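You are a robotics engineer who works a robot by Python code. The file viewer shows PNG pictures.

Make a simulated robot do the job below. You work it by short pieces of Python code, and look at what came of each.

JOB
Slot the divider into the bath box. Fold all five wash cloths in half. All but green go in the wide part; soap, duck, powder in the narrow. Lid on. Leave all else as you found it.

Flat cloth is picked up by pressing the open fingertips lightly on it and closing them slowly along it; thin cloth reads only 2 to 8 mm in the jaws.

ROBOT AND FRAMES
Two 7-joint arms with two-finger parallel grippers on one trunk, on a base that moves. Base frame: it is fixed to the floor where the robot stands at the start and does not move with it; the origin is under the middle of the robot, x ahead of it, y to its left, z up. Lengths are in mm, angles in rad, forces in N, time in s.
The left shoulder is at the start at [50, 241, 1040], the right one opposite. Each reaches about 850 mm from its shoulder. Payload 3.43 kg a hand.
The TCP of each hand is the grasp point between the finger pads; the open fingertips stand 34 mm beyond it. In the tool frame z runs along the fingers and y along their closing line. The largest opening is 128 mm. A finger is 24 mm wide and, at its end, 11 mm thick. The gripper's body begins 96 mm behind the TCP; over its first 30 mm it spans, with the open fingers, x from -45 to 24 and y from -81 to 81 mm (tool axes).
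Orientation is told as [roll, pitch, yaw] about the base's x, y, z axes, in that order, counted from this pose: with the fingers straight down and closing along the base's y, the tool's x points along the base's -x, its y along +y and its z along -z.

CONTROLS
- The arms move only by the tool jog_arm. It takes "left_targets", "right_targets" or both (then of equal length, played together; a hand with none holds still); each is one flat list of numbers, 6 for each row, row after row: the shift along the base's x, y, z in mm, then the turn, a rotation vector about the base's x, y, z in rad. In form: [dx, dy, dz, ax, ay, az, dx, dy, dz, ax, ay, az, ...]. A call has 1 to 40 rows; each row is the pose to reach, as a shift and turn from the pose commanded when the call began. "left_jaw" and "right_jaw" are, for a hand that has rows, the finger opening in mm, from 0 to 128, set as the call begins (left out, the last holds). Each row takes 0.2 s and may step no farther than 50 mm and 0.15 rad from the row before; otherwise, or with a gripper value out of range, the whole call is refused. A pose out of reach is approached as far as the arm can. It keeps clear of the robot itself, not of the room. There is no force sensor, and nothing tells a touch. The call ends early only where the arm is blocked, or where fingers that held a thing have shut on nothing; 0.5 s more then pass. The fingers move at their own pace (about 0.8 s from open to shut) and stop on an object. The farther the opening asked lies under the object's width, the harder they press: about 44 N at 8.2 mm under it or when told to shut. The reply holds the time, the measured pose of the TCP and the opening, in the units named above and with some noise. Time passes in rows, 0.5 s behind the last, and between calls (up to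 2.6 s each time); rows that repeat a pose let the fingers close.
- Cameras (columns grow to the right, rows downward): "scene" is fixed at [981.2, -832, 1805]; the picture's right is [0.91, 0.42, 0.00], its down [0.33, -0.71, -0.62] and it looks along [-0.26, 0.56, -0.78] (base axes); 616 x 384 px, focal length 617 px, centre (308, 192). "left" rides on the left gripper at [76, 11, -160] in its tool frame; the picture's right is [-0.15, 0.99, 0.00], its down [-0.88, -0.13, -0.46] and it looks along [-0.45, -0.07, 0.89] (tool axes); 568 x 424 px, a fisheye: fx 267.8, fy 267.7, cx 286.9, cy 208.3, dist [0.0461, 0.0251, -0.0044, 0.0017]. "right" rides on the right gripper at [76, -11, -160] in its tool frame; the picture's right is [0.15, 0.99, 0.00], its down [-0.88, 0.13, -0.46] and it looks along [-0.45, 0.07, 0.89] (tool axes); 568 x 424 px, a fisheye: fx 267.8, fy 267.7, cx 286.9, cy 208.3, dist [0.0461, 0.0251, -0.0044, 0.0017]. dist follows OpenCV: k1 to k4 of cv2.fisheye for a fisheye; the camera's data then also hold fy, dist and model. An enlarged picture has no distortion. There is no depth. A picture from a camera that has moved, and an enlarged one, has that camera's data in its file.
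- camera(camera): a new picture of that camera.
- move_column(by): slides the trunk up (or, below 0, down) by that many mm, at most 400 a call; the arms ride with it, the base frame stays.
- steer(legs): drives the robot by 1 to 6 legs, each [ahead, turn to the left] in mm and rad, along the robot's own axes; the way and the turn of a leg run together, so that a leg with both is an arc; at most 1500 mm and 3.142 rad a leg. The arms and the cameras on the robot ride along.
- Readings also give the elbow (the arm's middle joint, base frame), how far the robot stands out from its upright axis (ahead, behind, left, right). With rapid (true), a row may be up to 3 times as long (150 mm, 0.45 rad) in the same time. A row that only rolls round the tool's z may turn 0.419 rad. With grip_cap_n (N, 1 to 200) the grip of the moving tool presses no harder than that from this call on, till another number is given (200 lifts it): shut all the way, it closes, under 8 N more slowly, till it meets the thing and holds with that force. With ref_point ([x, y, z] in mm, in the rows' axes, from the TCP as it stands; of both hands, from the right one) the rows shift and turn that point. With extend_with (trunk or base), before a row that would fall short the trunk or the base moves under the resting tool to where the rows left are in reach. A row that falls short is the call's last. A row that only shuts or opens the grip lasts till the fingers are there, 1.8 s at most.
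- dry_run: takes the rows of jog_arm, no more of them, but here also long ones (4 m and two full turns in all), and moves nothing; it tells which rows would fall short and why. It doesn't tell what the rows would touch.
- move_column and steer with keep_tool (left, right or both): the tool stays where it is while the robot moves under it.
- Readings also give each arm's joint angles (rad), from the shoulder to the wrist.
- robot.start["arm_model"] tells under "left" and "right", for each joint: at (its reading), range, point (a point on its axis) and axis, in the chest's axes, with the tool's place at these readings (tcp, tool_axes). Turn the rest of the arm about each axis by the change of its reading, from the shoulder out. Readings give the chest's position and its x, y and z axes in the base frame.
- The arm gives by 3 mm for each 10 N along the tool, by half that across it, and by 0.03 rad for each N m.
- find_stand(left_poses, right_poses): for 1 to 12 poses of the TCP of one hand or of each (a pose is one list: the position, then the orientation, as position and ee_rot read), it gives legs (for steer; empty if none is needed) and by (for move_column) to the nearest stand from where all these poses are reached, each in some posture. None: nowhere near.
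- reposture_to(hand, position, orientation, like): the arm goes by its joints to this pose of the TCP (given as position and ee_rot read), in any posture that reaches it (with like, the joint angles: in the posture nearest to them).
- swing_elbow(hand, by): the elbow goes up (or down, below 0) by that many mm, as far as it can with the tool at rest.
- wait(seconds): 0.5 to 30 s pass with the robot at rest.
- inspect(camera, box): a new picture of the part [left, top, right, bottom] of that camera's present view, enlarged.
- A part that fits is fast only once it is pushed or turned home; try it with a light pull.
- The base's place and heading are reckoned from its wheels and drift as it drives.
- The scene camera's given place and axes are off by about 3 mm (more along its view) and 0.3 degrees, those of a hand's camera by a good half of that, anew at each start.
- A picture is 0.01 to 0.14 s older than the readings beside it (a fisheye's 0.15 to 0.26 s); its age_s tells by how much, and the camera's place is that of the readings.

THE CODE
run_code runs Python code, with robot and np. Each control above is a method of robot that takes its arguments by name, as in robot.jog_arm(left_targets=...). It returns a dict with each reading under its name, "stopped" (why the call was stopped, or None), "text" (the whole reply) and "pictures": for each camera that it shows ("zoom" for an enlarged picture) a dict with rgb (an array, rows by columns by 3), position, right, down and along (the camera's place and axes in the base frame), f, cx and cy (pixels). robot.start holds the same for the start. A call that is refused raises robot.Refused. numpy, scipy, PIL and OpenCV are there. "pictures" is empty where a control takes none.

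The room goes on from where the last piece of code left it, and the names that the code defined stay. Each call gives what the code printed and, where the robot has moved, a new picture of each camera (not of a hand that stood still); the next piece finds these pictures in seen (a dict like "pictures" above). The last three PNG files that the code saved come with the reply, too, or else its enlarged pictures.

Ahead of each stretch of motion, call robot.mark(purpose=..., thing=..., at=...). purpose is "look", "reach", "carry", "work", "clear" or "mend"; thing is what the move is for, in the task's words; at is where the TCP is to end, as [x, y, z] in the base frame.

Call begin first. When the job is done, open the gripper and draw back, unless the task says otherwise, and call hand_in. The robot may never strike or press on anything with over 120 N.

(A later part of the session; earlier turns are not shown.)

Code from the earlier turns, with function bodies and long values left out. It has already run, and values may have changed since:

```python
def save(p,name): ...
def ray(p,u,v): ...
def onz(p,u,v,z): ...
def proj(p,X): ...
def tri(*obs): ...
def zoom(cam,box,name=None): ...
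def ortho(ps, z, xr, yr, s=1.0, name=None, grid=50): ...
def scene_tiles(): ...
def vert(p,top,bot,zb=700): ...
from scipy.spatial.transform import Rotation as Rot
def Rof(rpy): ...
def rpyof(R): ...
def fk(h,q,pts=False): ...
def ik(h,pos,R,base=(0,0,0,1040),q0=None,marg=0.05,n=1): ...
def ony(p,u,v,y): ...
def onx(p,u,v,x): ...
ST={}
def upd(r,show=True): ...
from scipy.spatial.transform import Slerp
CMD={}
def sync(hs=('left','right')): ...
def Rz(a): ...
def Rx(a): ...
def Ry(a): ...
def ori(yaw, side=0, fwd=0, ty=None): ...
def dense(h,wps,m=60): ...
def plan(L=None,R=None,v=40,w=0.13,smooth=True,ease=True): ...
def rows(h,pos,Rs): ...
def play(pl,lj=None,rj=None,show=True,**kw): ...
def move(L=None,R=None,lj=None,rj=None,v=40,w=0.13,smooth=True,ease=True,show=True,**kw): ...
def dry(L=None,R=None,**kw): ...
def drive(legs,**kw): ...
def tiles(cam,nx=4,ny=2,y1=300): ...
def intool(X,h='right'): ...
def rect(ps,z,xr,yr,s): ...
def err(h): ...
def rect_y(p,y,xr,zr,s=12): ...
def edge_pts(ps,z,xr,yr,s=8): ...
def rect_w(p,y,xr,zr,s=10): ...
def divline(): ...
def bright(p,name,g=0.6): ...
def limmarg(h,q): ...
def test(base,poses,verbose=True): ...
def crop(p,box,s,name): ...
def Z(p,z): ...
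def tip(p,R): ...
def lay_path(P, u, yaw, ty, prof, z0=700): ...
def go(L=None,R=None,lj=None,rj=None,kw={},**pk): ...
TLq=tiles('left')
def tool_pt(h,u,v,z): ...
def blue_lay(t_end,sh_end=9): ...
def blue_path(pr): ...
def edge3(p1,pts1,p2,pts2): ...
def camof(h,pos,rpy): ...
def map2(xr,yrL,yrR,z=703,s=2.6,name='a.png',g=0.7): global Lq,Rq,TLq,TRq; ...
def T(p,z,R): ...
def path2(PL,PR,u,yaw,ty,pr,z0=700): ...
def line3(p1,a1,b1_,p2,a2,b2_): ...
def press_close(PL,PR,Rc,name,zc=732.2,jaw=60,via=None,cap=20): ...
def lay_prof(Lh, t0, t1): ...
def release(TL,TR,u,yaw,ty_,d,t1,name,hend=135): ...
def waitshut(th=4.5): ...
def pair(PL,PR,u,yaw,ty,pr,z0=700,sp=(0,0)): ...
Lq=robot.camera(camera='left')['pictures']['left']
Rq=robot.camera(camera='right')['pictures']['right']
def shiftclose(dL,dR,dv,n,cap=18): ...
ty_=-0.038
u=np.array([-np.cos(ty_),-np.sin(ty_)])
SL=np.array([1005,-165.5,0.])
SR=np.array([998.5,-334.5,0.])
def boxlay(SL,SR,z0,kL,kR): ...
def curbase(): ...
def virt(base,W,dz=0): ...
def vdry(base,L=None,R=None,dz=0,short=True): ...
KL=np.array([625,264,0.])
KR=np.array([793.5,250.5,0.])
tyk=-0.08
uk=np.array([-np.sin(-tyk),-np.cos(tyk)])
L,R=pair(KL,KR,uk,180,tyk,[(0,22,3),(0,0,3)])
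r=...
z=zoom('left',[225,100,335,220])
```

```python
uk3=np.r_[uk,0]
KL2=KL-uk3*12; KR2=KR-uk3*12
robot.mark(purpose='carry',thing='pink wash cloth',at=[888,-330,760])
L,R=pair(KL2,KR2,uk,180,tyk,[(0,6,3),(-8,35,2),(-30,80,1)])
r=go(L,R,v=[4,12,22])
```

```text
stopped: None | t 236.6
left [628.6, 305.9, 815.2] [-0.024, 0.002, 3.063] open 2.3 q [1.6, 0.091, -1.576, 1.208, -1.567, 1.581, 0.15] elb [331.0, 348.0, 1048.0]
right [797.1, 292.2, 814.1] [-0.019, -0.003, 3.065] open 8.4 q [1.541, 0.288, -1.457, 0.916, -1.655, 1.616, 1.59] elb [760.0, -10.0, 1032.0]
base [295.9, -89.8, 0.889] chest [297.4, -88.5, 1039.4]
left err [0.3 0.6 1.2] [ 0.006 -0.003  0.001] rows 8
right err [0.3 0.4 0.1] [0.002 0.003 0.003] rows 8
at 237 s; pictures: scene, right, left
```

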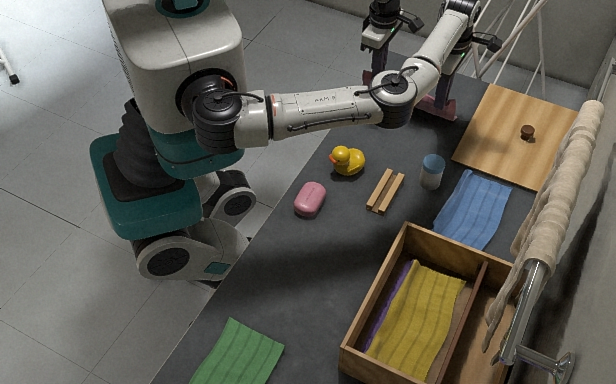

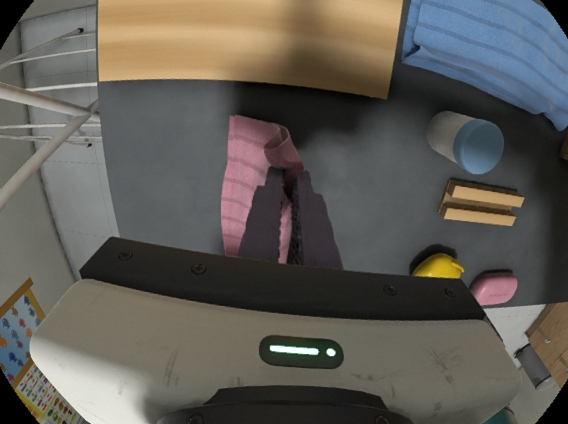

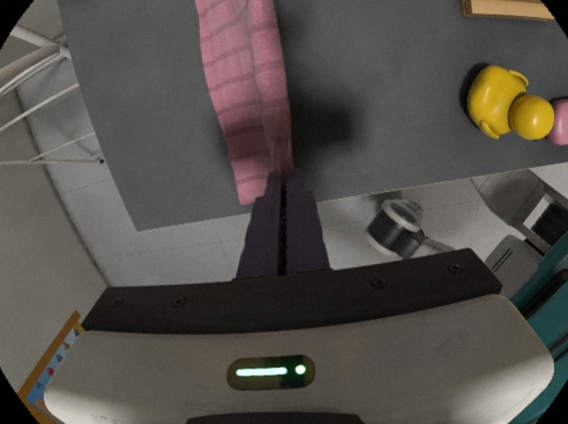

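```python
def tippos(h): return CMD[h][0]+34*CMD[h][1][:,2]
def pairinterp(Wl0,Wr0,Wl1,Wr1,ts):
    # rigid interpolation of a held pair (poses), keeps the spacing
    out=([],[]); c0=(Wl0[0]+Wr0[0])/2; c1=(Wl1[0]+Wr1[0])/2; d0=Wl0[0]-c0; d1=Wl1[0]-c1
    a0=np.arctan2(d0[1],d0[0]); a1=np.arctan2(d1[1],d1[0]); da=(a1-a0+np.pi)%(2*np.pi)-np.pi
    for t in ts:
        rr=(1-t)*np.linalg.norm(d0[:2])+t*np.linalg.norm(d1[:2]); a=a0+da*t
        d=np.array([rr*np.cos(a),rr*np.sin(a),(1-t)*d0[2]+t*d1[2]]); c=(1-t)*c0+t*c1
        for k,(A,B,s) in enumerate(((Wl0,Wl1,1),(Wr0,Wr1,-1))):
            out[k].append((c+s*d,Slerp([0,1],Rot.from_matrix([A[1],B[1]]))(t).as_matrix()))
    return out
BS=(417,-94,-0.045)
l1,r1=pair(KL2,KR2,uk,180,tyk,[(-42,135,1)])
fl,fr=pair(SL,SR,u,90,ty_,[(85,238,10)])
fl=virt(BS,fl);fr=virt(BS,fr)
li,ri=pairinterp(l1[0],r1[0],fl[0],fr[0],[0.5,1])
li[0][0][2]+=15;ri[0][0][2]+=15
print([w[0].round() for w in l1+li],[w[0].round() for w in r1+ri])
r=go(l1+li,r1+ri,v=[22,25,25],w=0.09)
if r and not r['stopped']:
    r=drive([[0,-0.045-curbase()[2]],[120,0]])
```

```text
[array([629., 317., 869.]), array([635., 295., 935.]), array([648., 271., 971.])] [array([798., 304., 869.]), array([792., 233., 935.]), array([780., 165., 971.])]
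stopped: None | t 239.4
left [648.6, 271.0, 972.3] [-0.175, -0.002, 2.466] open 2.3 q [1.868, 0.003, -1.44, 1.194, -1.506, 1.74, -0.36] elb [343.0, 320.0, 1133.0]
right [779.9, 164.9, 971.6] [-0.173, 0.002, 2.466] open 8.4 q [1.82, 0.742, -1.388, 1.653, -1.494, 1.799, 2.489] elb [815.0, -143.0, 1103.0]
base [295.9, -89.7, 0.889] chest [297.4, -88.4, 1039.7]
left err [0.7 0.4 0.8] [ 0.002  0.001 -0.   ] rows 11
right err [0.  0.1 0.1] [-0.002 -0.001 -0.   ] rows 11
stopped: None | t 243.3
left [914.3, -150.9, 972.2] [-0.175, 0.003, 1.553] open 2.3 q [1.866, 0.009, -1.438, 1.203, -1.506, 1.737, -0.354] elb [767.0, 123.0, 1132.0]
right [910.2, -320.3, 971.1] [-0.178, -0.002, 1.552] open 8.2 q [1.819, 0.745, -1.386, 1.66, -1.496, 1.794, 2.491] elb [686.0, -537.0, 1102.0]
base [412.8, -91.8, -0.028] chest [415.4, -91.9, 1039.7]
at 243 s; pictures: scene, right, left
```

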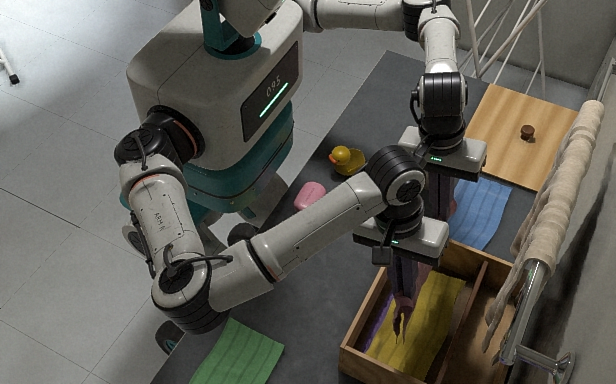

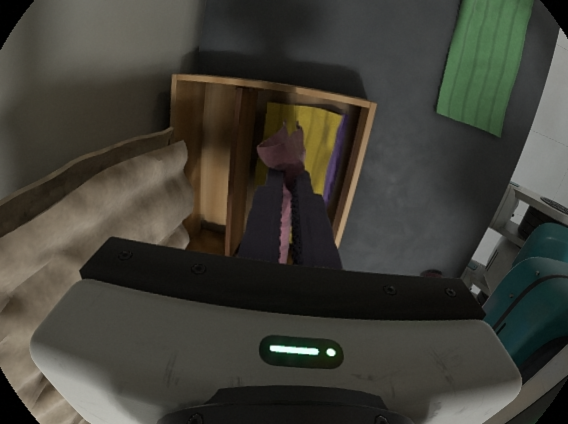

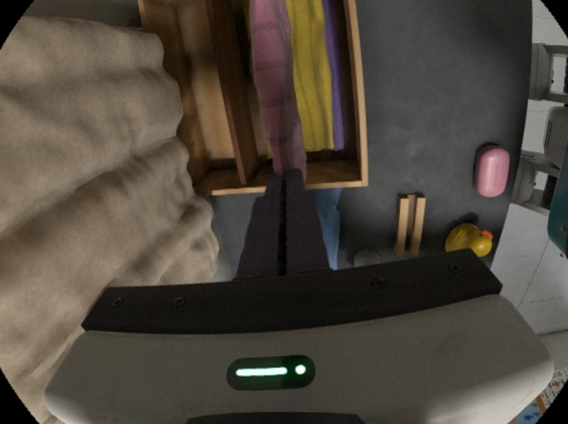

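```python
Zs=zoom('scene',[370,220,470,360]); bright(Zs,'a.png',.55)
Zr=zoom('right',[240,100,340,200]); bright(Zr,'b.png',.5)
map2((820,1130),(-330,-70),(-420,-230),z=798,s=2.2,name='c.png')
print(tippos('left'),tippos('right'))
```

```text
[ 920.217 -151.106  938.719] [ 916.22  -320.346  937.637]
at 246 s; pictures: a.png, b.png, c.png
```

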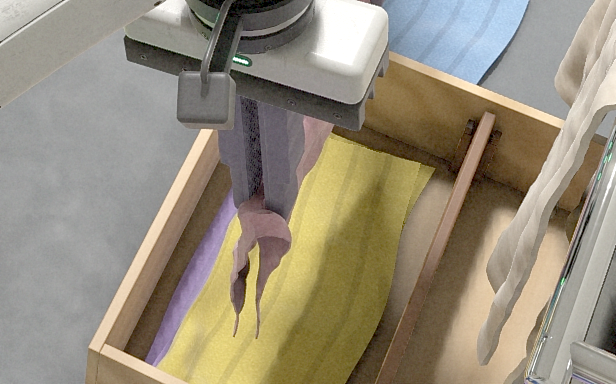

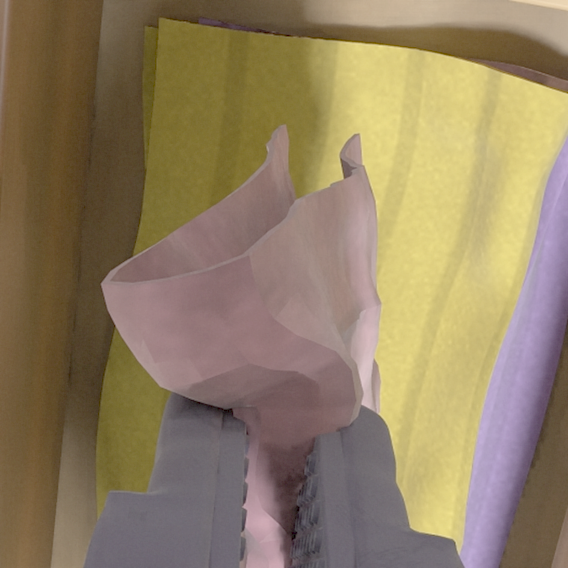

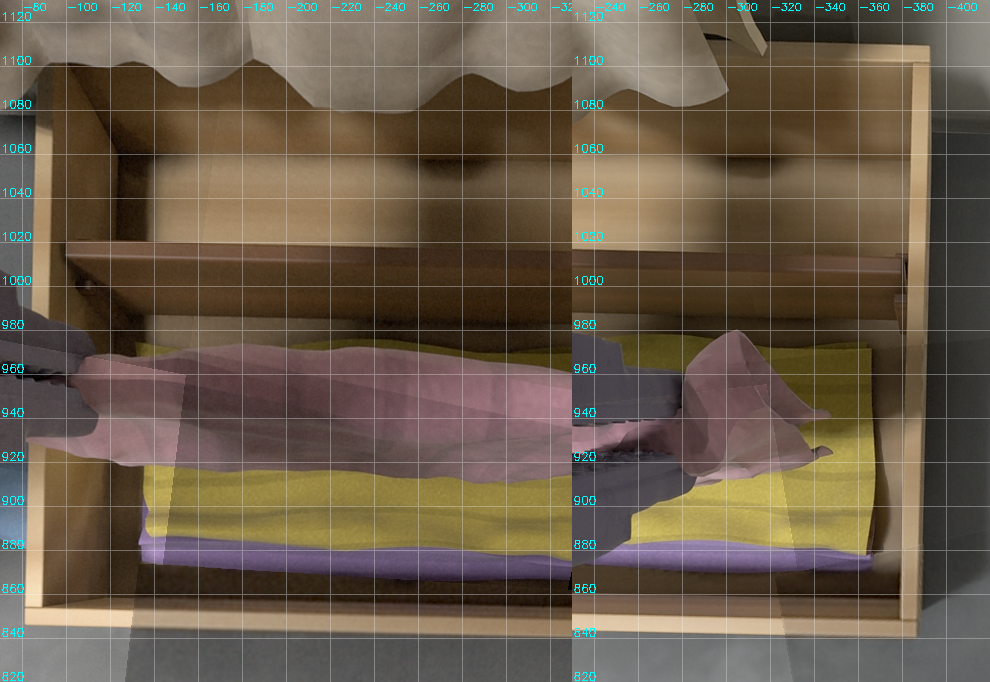

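```python
ty_=-0.026; u=np.array([-np.cos(ty_),-np.sin(ty_)])
SL=np.array([1005,-153.5,0.]);SR=np.array([1000.5,-322.5,0.])
L,R=boxlay(SL,SR,714,1.04,1.0)
for a,b in zip(L,R): print(a[0].round(),b[0].round())
r=go(L,R,v=[25,22,14,10,20,22,20,18,12])
```

```text
[ 975. -153.  936.] [ 970. -322.  932.]
[ 990. -153.  886.] [ 986. -322.  882.]
[ 996. -153.  864.] [ 992. -322.  860.]
[ 992. -153.  856.] [ 988. -322.  852.]
[ 967. -153.  843.] [ 964. -322.  839.]
[ 928. -152.  829.] [ 926. -321.  826.]
[ 904. -151.  799.] [ 903. -320.  797.]
[ 893. -151.  770.] [ 892. -320.  769.]
[ 890. -151.  760.] [ 889. -320.  760.]
stopped: None | t 249.3
left [889.6, -150.3, 760.4] [-0.21, 0.003, 1.541] open 2.3 q [1.543, 0.08, -1.691, 1.494, -1.798, 1.414, -0.127] elb [783.0, 144.0, 1029.0]
right [889.9, -319.6, 760.5] [-0.208, -0.002, 1.539] open 8.2 q [1.447, 0.866, -1.573, 1.909, -1.861, 1.403, 2.642] elb [668.0, -563.0, 1013.0]
base [417.5, -90.8, -0.029] chest [415.8, -91.9, 1039.8]
left err [-0.2  0.2  0.1] [-0.003 -0.    -0.004] rows 17
right err [0.4 0.  0.2] [ 0.002  0.001 -0.006] rows 17
at 249 s; pictures: scene, right, left
```

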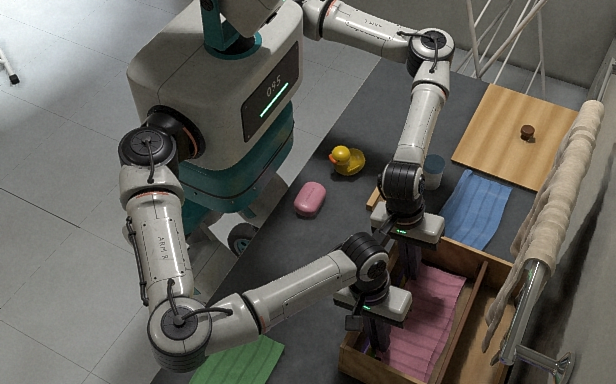

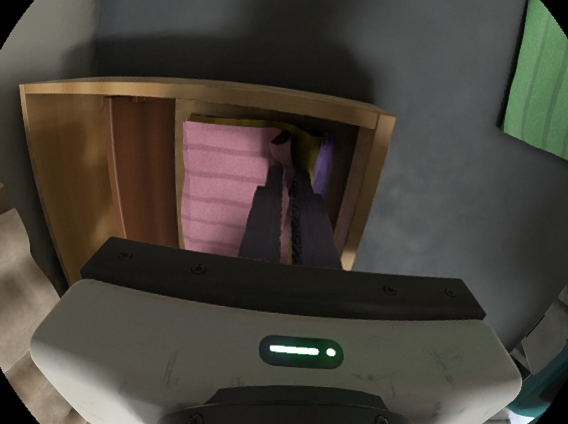

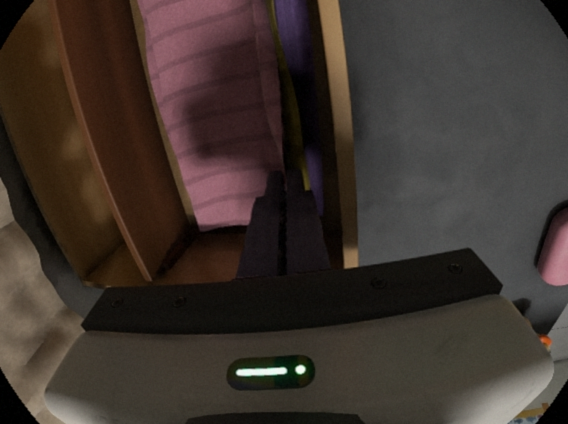

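```python
L=pair(SL,SR,u,90,ty_,[(113,34,11),(116,100,6)],z0=714)[0]
R=pair(SL,SR,u,90,ty_,[(109,34,11),(112,100,6)],z0=714)[1]
robot.mark(purpose='clear',thing='pink wash cloth',at=list(R[-1][0].round()))
move([(None,None)],[(None,None)],lj=14,rj=17,grip_cap_n=200,ease=False,show=False)
r=go(L,R,v=[15,30])
BL=np.array([918,140,0.]);BR=np.array([904,-29,0.]); tyb=-0.08; ub=np.array([-np.cos(tyb),-np.sin(tyb)])
if r and not r['stopped']:
    l0,r0=pair(SL+[0,50,0],SR+[0,50,0],u,90,ty_,[(112,150,3)])
    bl,br=pair(BL,BR,ub,90,tyb,[(0,140,0),(0,100,0)])
    robot.mark(purpose='reach',thing='blue wash cloth',at=[904,-29,734])
    r=go(l0+bl,r0+br,lj=32,rj=32,v=[35,45,25])
```

```text
stopped: None | t 251.7
left [886.0, -150.6, 848.0] [-0.103, -0.002, 1.545] open 14.3 q [1.665, 0.065, -1.553, 1.401, -1.583, 1.588, -0.232] elb [781.0, 139.0, 1069.0]
right [884.8, -320.0, 848.5] [-0.108, -0.002, 1.545] open 17.0 q [1.618, 0.833, -1.494, 1.834, -1.6, 1.611, 2.569] elb [676.0, -556.0, 1052.0]
base [417.4, -90.8, -0.029] chest [415.8, -92.0, 1039.8]
left err [ 0.5 -0.2  0.2] [0.002 0.002 0.   ] rows 5
right err [-0.2 -0.5  0.7] [ 0.002 -0.003  0.   ] rows 5
stopped: None | t 254.4
left [918.0, 140.6, 833.9] [0.002, 0.002, 1.492] open 32.3 q [1.588, 0.81, -1.501, 1.632, -1.552, 1.653, -0.799] elb [706.0, 352.0, 1045.0]
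right [904.4, -28.8, 833.5] [0.0, 0.002, 1.492] open 32.1 q [1.614, -0.089, -1.532, 1.1, -1.548, 1.623, 2.812] elb [767.0, -295.0, 1054.0]
base [417.5, -90.8, -0.029] chest [415.8, -91.9, 1039.8]
left err [ 0.   0.6 -0.1] [-0.002  0.002  0.001] rows 12
right err [ 0.4  0.2 -0.5] [-0.002  0.     0.001] rows 12
at 254 s; pictures: scene, right, left
```

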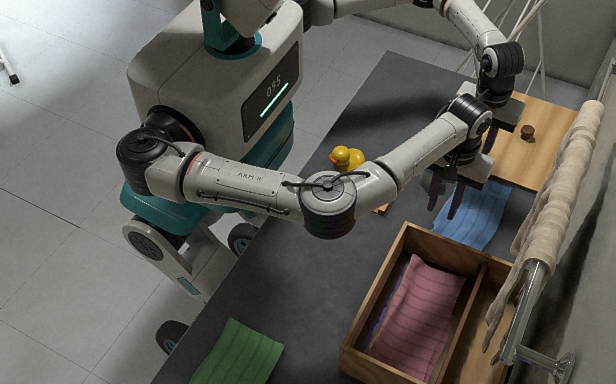

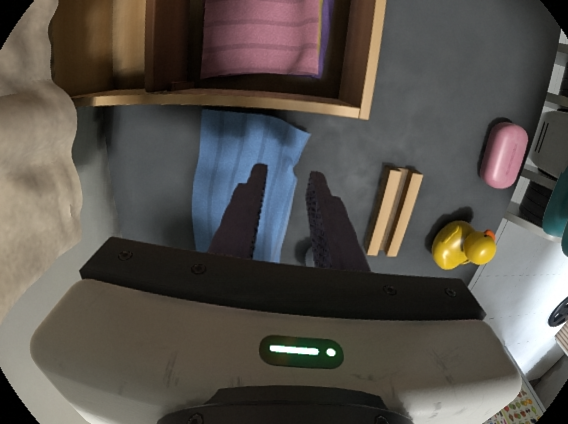

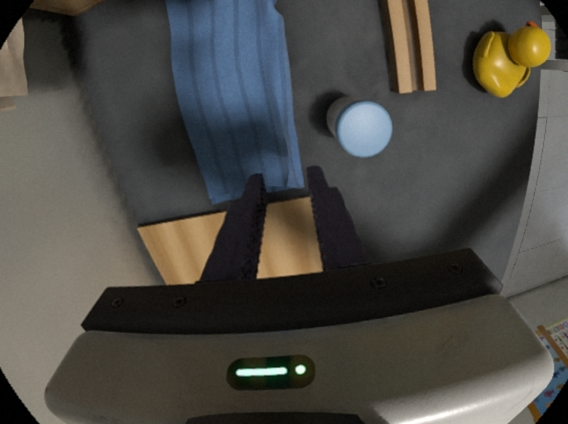

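```python
map2((820,1060),(-40,200),(-100,30),z=703,s=2.8,name='a.png',g=.65)
z=zoom('scene',[345,235,485,384]); bright(z,'b.png',.7)
z=zoom('right',[180,95,330,215]); bright(z,'c.png',.6)
Lb,Rb,TLb,TRb=Lq,Rq,TLq,TRq
```

```text
at 254 s; pictures: a.png, b.png, c.png
```

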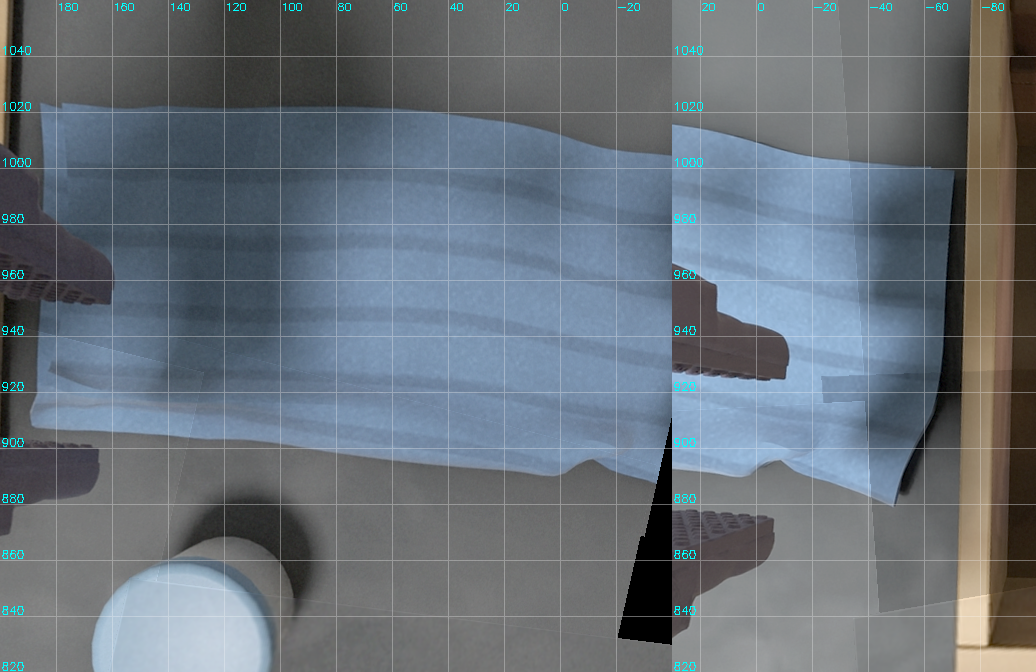

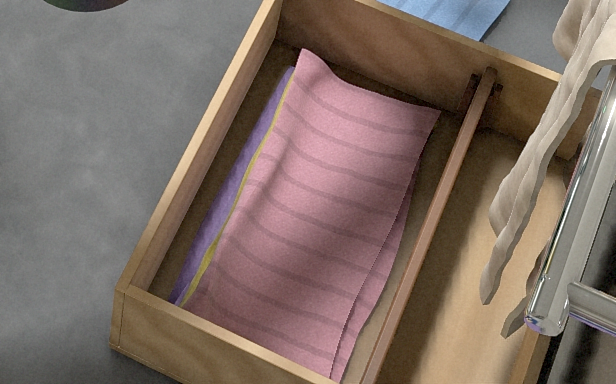

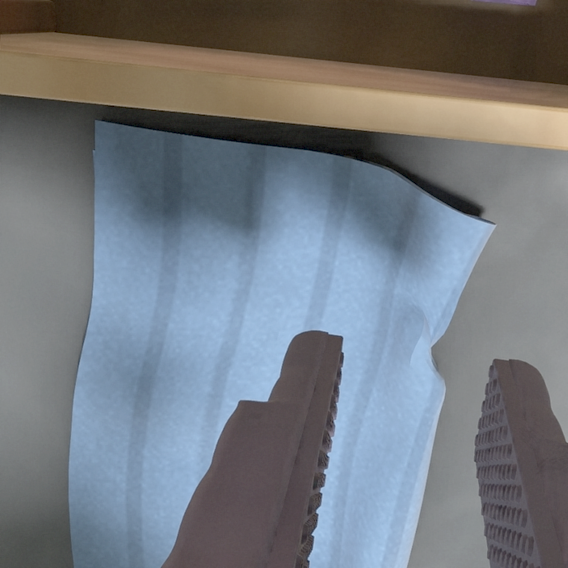

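```python
BL=np.array([914,141,0.]);BR=np.array([898.5,-27.5,0.]); tyb=-0.09; ub=np.array([-np.cos(tyb),-np.sin(tyb)])
L,R=pair(BL,BR,ub,90,tyb,[(0,22,3),(0,0.3,3)])
r=go(L,R,v=[30,10])
if r and not r['stopped'] and all(0.3<err(h)[0][2]<3.8 for h in ('left','right')):
    r=shiftclose(11,11,-ub,12)
    if max(ST['left_opening'],ST['right_opening'])>10: waitshut(10)
```

```text
stopped: None | t 256.0
left [912.6, 140.8, 735.5] [-0.052, -0.002, 1.484] open 32.3 q [1.436, 0.843, -1.604, 1.695, -1.716, 1.414, -0.764] elb [697.0, 360.0, 1009.0]
right [896.5, -27.2, 735.5] [-0.056, 0.0, 1.476] open 31.9 q [1.47, -0.073, -1.663, 1.178, -1.686, 1.442, 2.904] elb [766.0, -300.0, 1007.0]
base [417.4, -90.8, -0.029] chest [415.3, -92.0, 1039.8]
left err [ 0.4 -0.4  1.2] [0.002 0.    0.003] rows 6
right err [-0.2  0.1  1.2] [-0.    -0.004 -0.005] rows 6
stopped: None | t 260.4
left [922.6, 140.3, 735.9] [-0.052, 0.002, 1.483] open 9.7 q [1.436, 0.82, -1.599, 1.648, -1.709, 1.414, -0.791] elb [702.0, 355.0, 1009.0]
right [906.5, -27.6, 736.0] [-0.052, -0.002, 1.484] open 2.7 q [1.47, -0.087, -1.658, 1.124, -1.677, 1.44, 2.855] elb [766.0, -296.0, 1007.0]
base [417.5, -90.8, -0.029] chest [415.2, -92.0, 1039.7]
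left err [-0.6  0.1  1.6] [-0.002  0.001  0.002] rows 12
right err [-1.2  0.7  1.7] [0.002 0.    0.003] rows 12
at 260 s; pictures: scene, right, left
```

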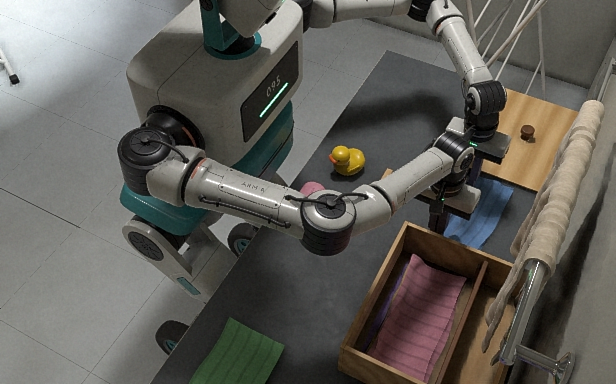

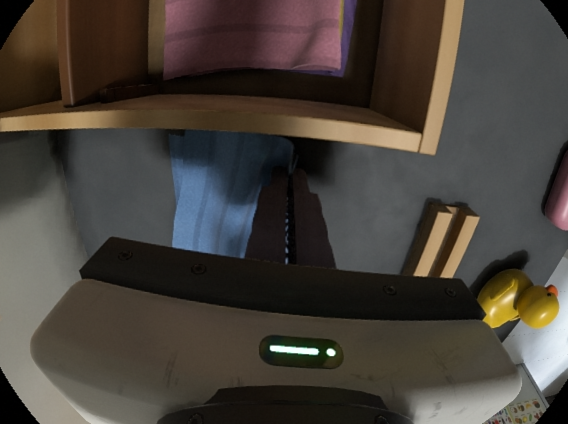

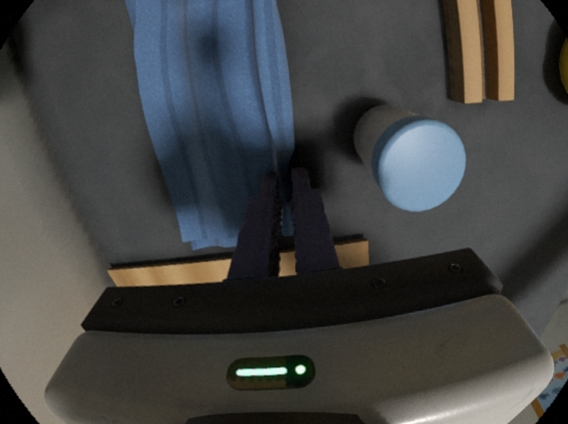

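```python
z=zoom('right',[235,110,345,230]); bright(z,'a.png',.45)
z=zoom('left',[225,110,345,250]); bright(z,'b.png',.5)
map2((860,1060),(-40,200),(-100,30),z=703,s=2.8,name='c.png',g=.6)
```

```text
at 260 s; pictures: a.png, b.png, c.png
```

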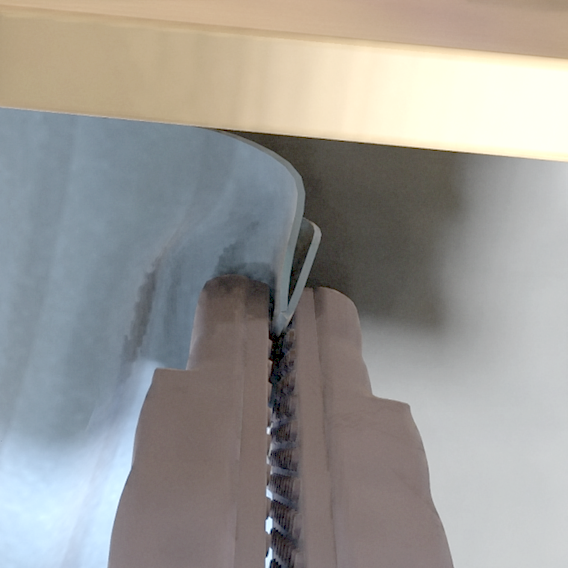

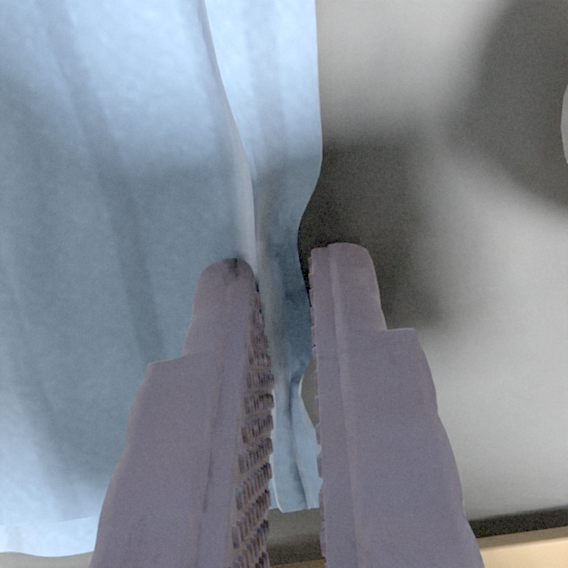

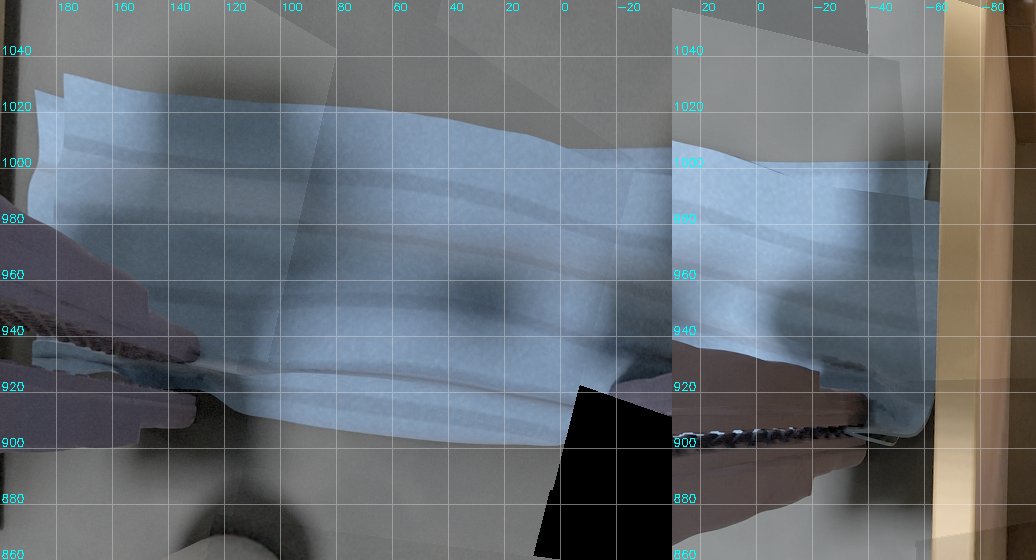

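```python
ub3=np.r_[ub,0]; BL2=BL-ub3*11; BR2=BR-ub3*11
robot.mark(purpose='carry',thing='blue wash cloth',at=[890,-320,765])
L,R=pair(BL2,BR2,ub,90,tyb,[(0,6,3),(-8,35,3),(-24,80,4)])
r=go(L,R,v=[4,12,22])
```

```text
stopped: None | t 262.6
left [946.9, 137.9, 814.7] [-0.072, 0.002, 1.484] open 9.2 q [1.56, 0.784, -1.524, 1.578, -1.623, 1.557, -0.836] elb [712.0, 346.0, 1038.0]
right [930.9, -30.1, 814.7] [-0.066, 0.0, 1.482] open 2.7 q [1.599, -0.106, -1.578, 1.04, -1.606, 1.553, 2.78] elb [766.0, -290.0, 1048.0]
base [417.5, -90.8, -0.029] chest [415.8, -91.9, 1039.7]
left err [ 0.4 -0.2  0.8] [-0.002 -0.002  0.003] rows 8
right err [-0.1  0.3  0.8] [0.    0.004 0.001] rows 8
at 263 s; pictures: scene, right, left
```

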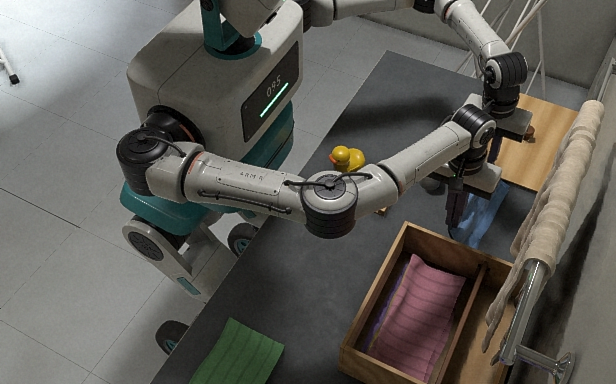

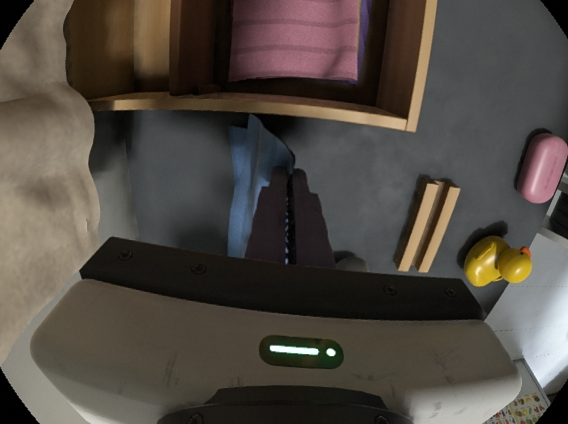

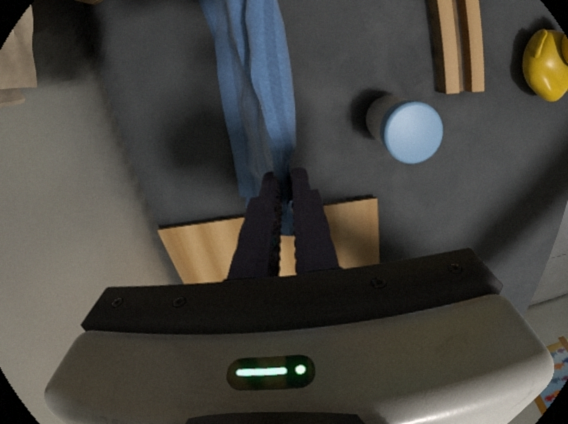

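```python
SL=np.array([1005,-155,0.]);SR=np.array([1000.5,-324,0.])
l1,r1=pair(BL2,BR2,ub,90,tyb,[(-28,150,7),(-22,232,10)])
fl,fr=pair(SL,SR,u,90,ty_,[(60,238,11)])
li,ri=pairinterp(l1[-1],r1[-1],fl[0],fr[0],[0.12,0.88,1])
r=go(l1+li,r1+ri,v=[25,25,18,32,18])
```

```text
stopped: None | t 266.7
left [938.7, -153.6, 971.6] [-0.195, 0.002, 1.543] open 9.2 q [1.861, -0.028, -1.443, 1.093, -1.545, 1.723, -0.442] elb [767.0, 111.0, 1129.0]
right [934.4, -321.8, 972.2] [-0.19, 0.005, 1.543] open 2.5 q [1.824, 0.7, -1.407, 1.562, -1.527, 1.78, 2.44] elb [695.0, -526.0, 1104.0]
base [417.5, -90.8, -0.029] chest [415.8, -91.9, 1038.8]
left err [ 0.2 -0.3  0.2] [-0.002 -0.003 -0.002] rows 18
right err [0.4 0.5 0.8] [-0.005  0.002 -0.002] rows 18
at 267 s; pictures: scene, right, left
```

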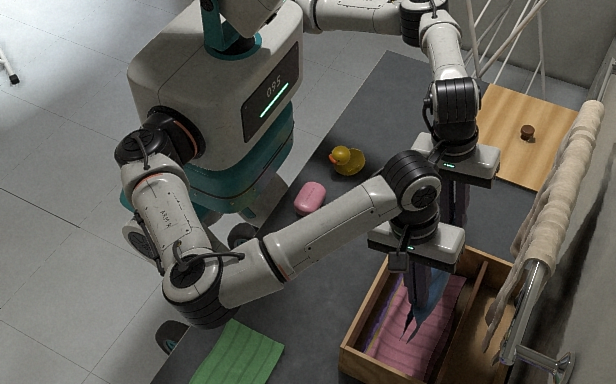

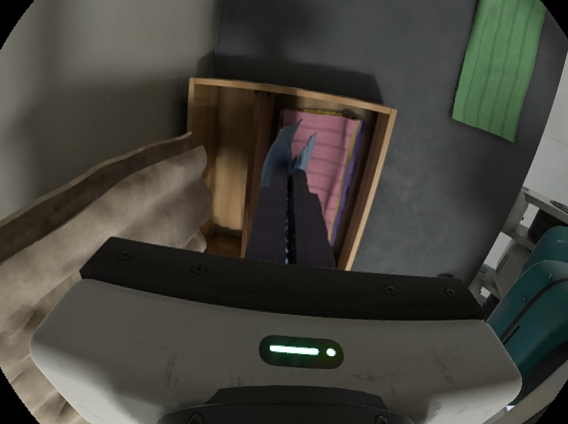

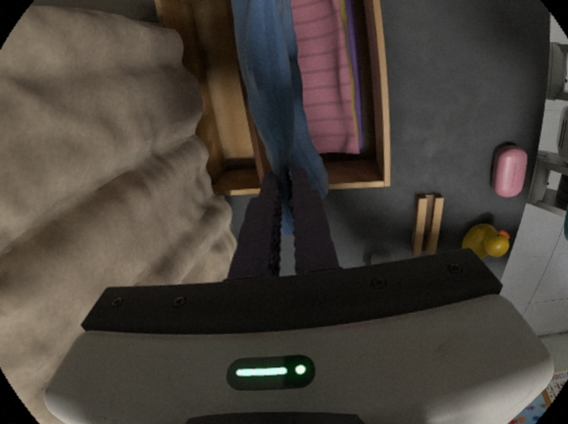

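```python
Zs=zoom('scene',[380,230,470,360]); bright(Zs,'a.png',.5)
Zr=zoom('right',[240,100,340,200]); bright(Zr,'b.png',.5)
Zl=zoom('left',[210,20,370,240]); bright(Zl,'c.png',.5)
print(tippos('left'),tippos('right'))
```

```text
[ 945.02 -153.44  938.  ] [ 940.52 -322.44  938.  ]
at 267 s; pictures: a.png, b.png, c.png
```

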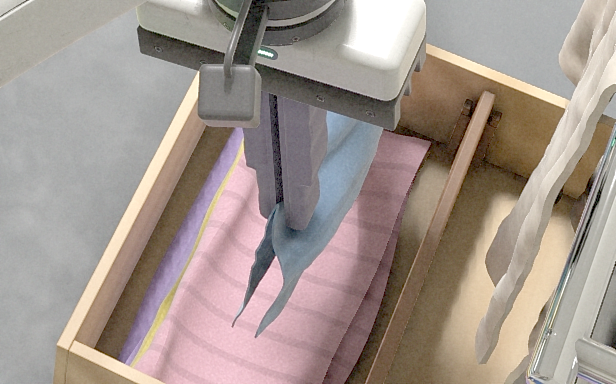

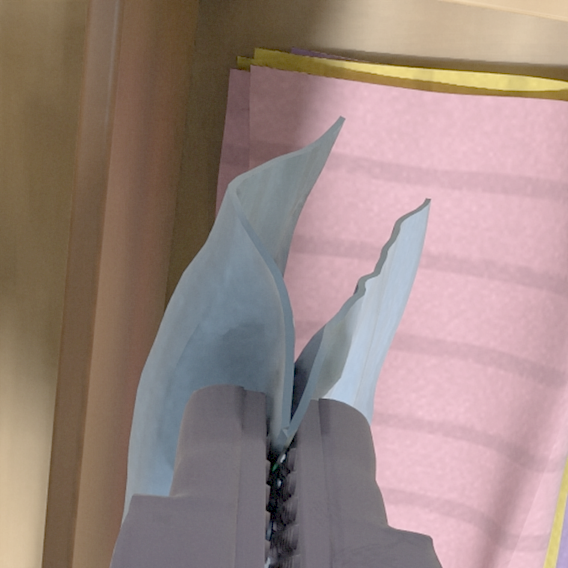

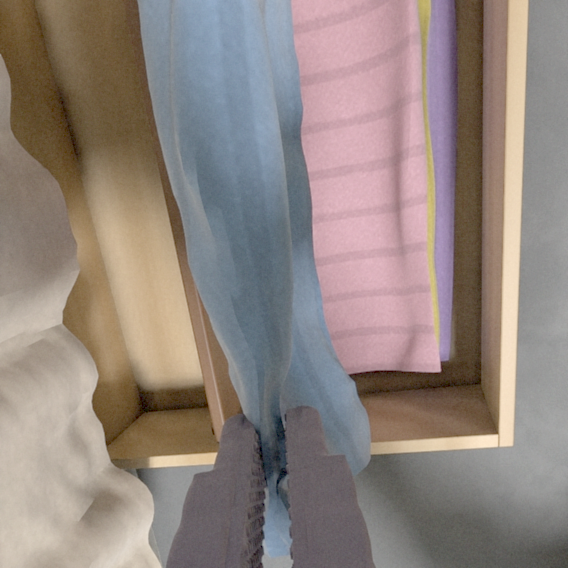

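```python
SL=np.array([1004,-157,0.]);SR=np.array([999.5,-326,0.])
L,R=boxlay(SL,SR,719,1.0,0.96)
for a,b in zip(L,R): print(a[0].round(),b[0].round())
r=go(L,R,v=[25,22,14,10,20,22,20,18,12])
```

```text
[ 974. -156.  937.] [ 969. -325.  933.]
[ 989. -157.  887.] [ 985. -326.  883.]
[ 995. -157.  865.] [ 991. -326.  860.]
[ 991. -157.  857.] [ 987. -326.  853.]
[ 967. -156.  844.] [ 964. -325.  840.]
[ 930. -155.  831.] [ 928. -324.  828.]
[ 906. -154.  802.] [ 905. -324.  800.]
[ 896. -154.  774.] [ 896. -323.  773.]
[ 893. -154.  765.] [ 893. -323.  765.]
stopped: None | t 270.9
left [893.3, -154.2, 765.6] [-0.208, 0.003, 1.543] open 6.5 q [1.545, 0.066, -1.676, 1.466, -1.792, 1.428, -0.143] elb [783.0, 140.0, 1029.0]
right [892.7, -323.0, 765.7] [-0.213, 0.0, 1.543] open 2.7 q [1.463, 0.871, -1.574, 1.904, -1.85, 1.405, 2.628] elb [667.0, -564.0, 1016.0]
base [417.5, -90.8, -0.029] chest [415.7, -91.9, 1039.6]
left err [ 0.3 -0.1  0.3] [-0.003  0.002 -0.002] rows 16
right err [0.1 0.2 0.4] [-0.    -0.004 -0.002] rows 16
at 271 s; pictures: scene, right, left
```

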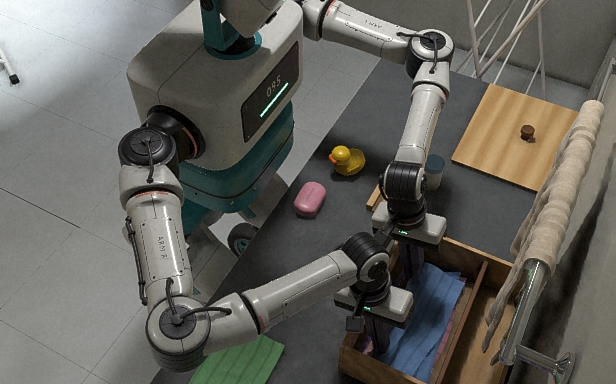

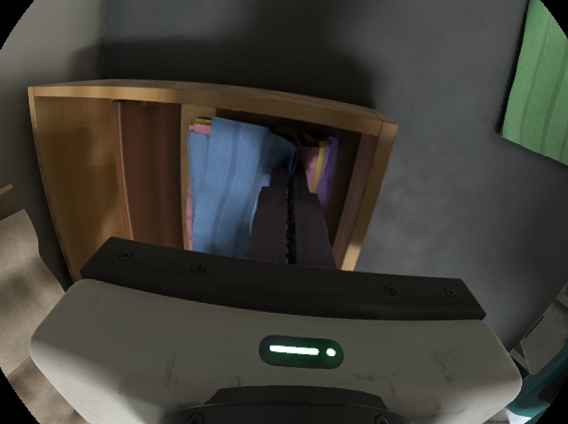

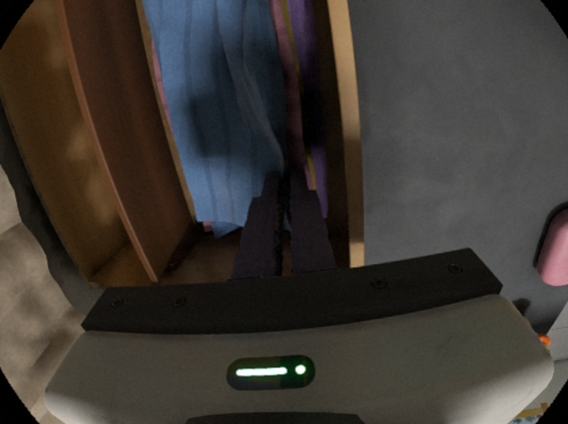

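```python
L=pair(SL,SR,u,90,ty_,[(109,34,11),(112,96,6),(125,150,0)],z0=719)[0]
R=pair(SL,SR,u,90,ty_,[(106,34,11),(110,96,6),(125,150,0)],z0=719)[1]
robot.mark(purpose='clear',thing='blue wash cloth',at=list(R[-1][0].round()))
move([(None,None)],[(None,None)],lj=18,rj=16,grip_cap_n=200,ease=False,show=False)
r=go(L,R,v=[15,30,35])
```

```text
stopped: None | t 273.9
left [879.6, -153.7, 903.6] [-0.002, 0.004, 1.55] open 17.6 q [1.74, 0.021, -1.475, 1.265, -1.438, 1.712, -0.304] elb [777.0, 126.0, 1094.0]
right [874.5, -322.8, 903.3] [0.0, -0.002, 1.543] open 15.8 q [1.71, 0.789, -1.442, 1.724, -1.435, 1.777, 2.529] elb [683.0, -546.0, 1075.0]
base [417.5, -90.8, -0.029] chest [415.7, -91.9, 1039.6]
left err [0.6 0.1 0.6] [-0.004 -0.002  0.005] rows 7
right err [-0.  -0.   0.3] [ 0.002 -0.    -0.002] rows 7
at 274 s; pictures: scene, right, left
```

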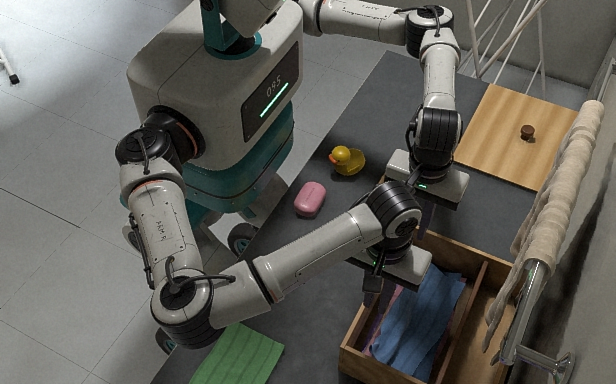

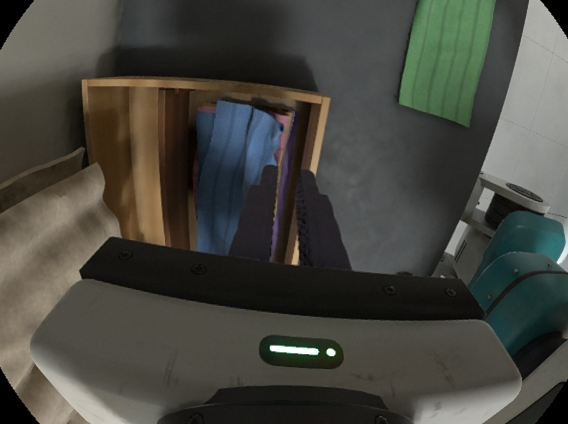

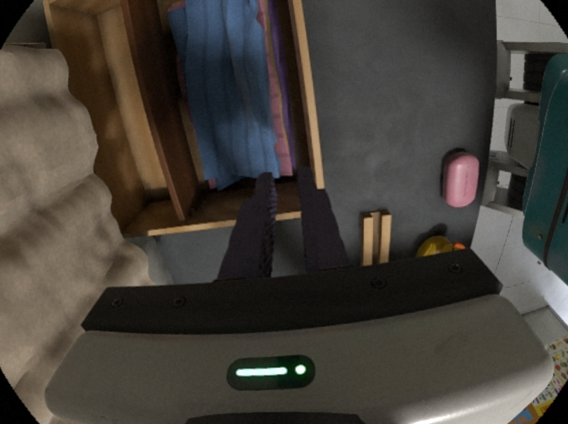

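```python
map2((840,1030),(-320,-80),(-400,-230),z=724,s=2.8,name='a.png',g=.55)
z=zoom('scene',[355,250,475,384]); bright(z,'b.png',.55)
z=zoom('right',[185,85,305,205]); bright(z,'c.png',.55)
```

```text
at 274 s; pictures: a.png, b.png, c.png
```

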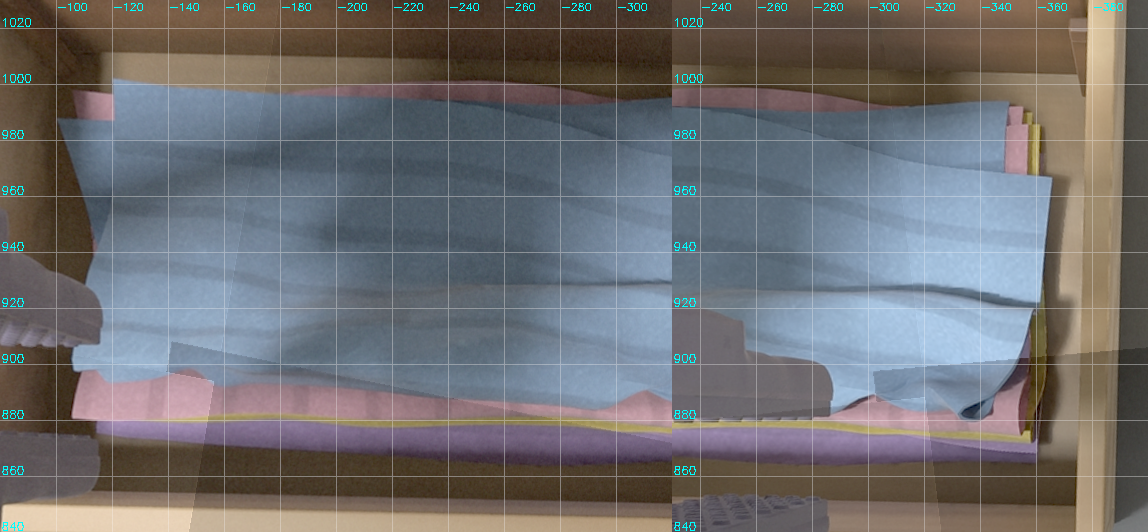

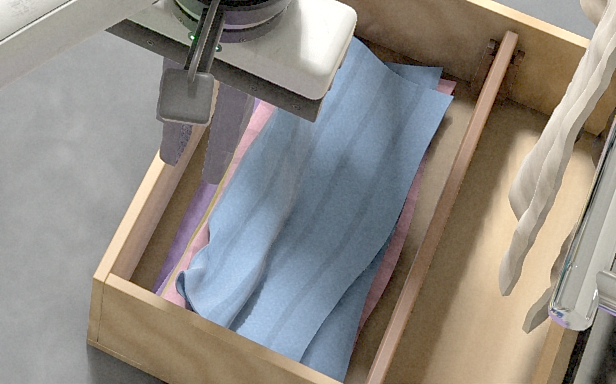

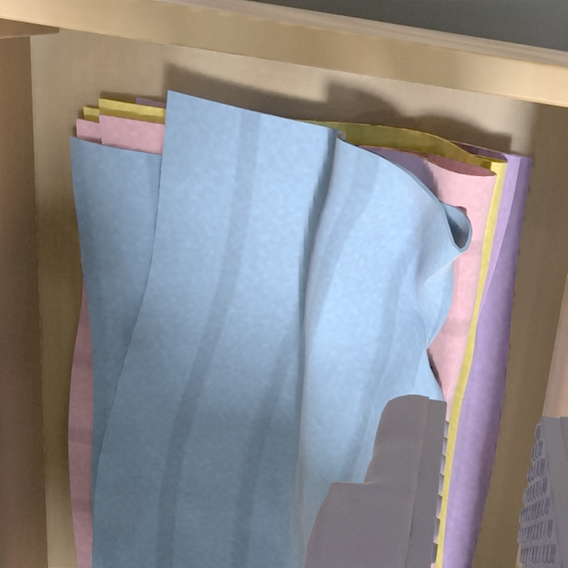

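```python
ML=np.array([965,-145,0.]);MR=np.array([951,-338,0.])
robot.mark(purpose='mend',thing='blue wash cloth',at=[951,-338,751])
L,R=pair(ML,MR,u,90,ty_,[(22,125,3),(0,45,4),(0,12,4)],z0=706)
r=go(L,R,lj=0,rj=0,v=[35,30,12])
```

```text
stopped: None | t 276.0
left [963.0, -144.8, 752.4] [-0.066, 0.003, 1.541] open 0.0 q [1.501, -0.052, -1.642, 0.956, -1.642, 1.438, -0.555] elb [779.0, 104.0, 1017.0]
right [948.8, -337.5, 752.7] [-0.073, 0.0, 1.543] open 0.0 q [1.447, 0.71, -1.55, 1.491, -1.71, 1.452, 2.36] elb [700.0, -528.0, 1010.0]
base [417.4, -90.8, -0.029] chest [415.6, -91.9, 1039.7]
left err [0.4 0.1 0.5] [-0.003  0.004 -0.004] rows 9
right err [0.2 0.4 0.8] [-0.    -0.003 -0.002] rows 9
at 276 s; pictures: scene, right, left
```

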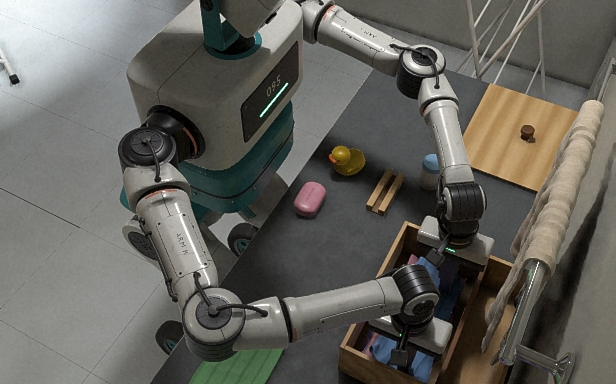

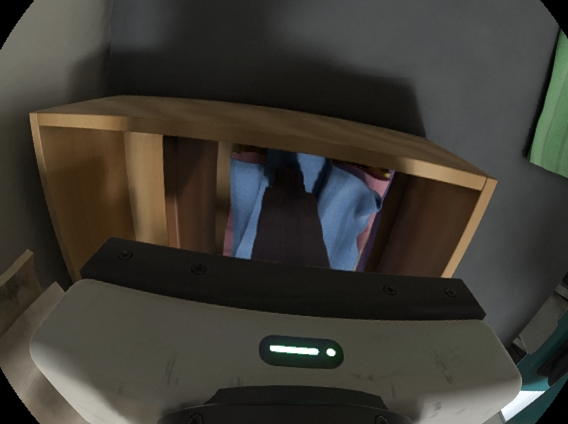

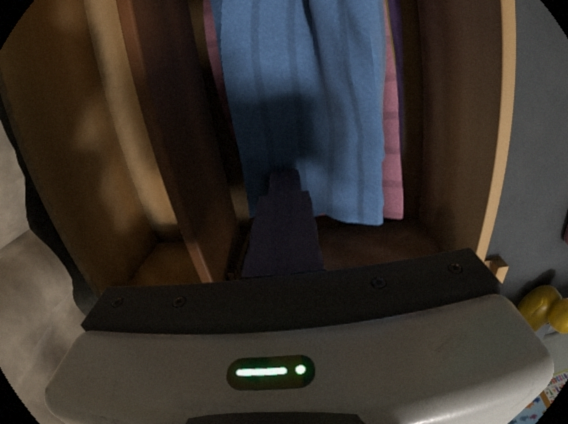

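```python
z0r=zoom('right',[215,130,395,270]); bright(z0r,'a.png',.5)
L1,R1=pair(ML,MR,u,90,ty_,[(0,10.5,4)],z0=706)
L2,R2=pair(ML+[-3,6,0],MR+[11,5,0],u,90,ty_,[(0,10.5,4)],z0=706)
r=go(L1+L2,R1+R2,v=[2,3])
```

```text
stopped: None | t 277.7
left [959.8, -138.6, 751.7] [-0.066, 0.003, 1.541] open 0.0 q [1.501, -0.021, -1.644, 1.005, -1.646, 1.435, -0.536] elb [780.0, 113.0, 1017.0]
right [959.0, -332.5, 751.3] [-0.072, 0.0, 1.545] open 0.0 q [1.447, 0.672, -1.548, 1.435, -1.71, 1.452, 2.34] elb [707.0, -518.0, 1008.0]
base [417.5, -90.8, -0.029] chest [415.5, -91.9, 1039.6]
left err [0.2 0.3 1.3] [-0.003  0.004 -0.004] rows 6
right err [-0.6  0.4  0.9] [-0.    -0.002  0.   ] rows 6
at 278 s; pictures: scene, right, left, a.png
```

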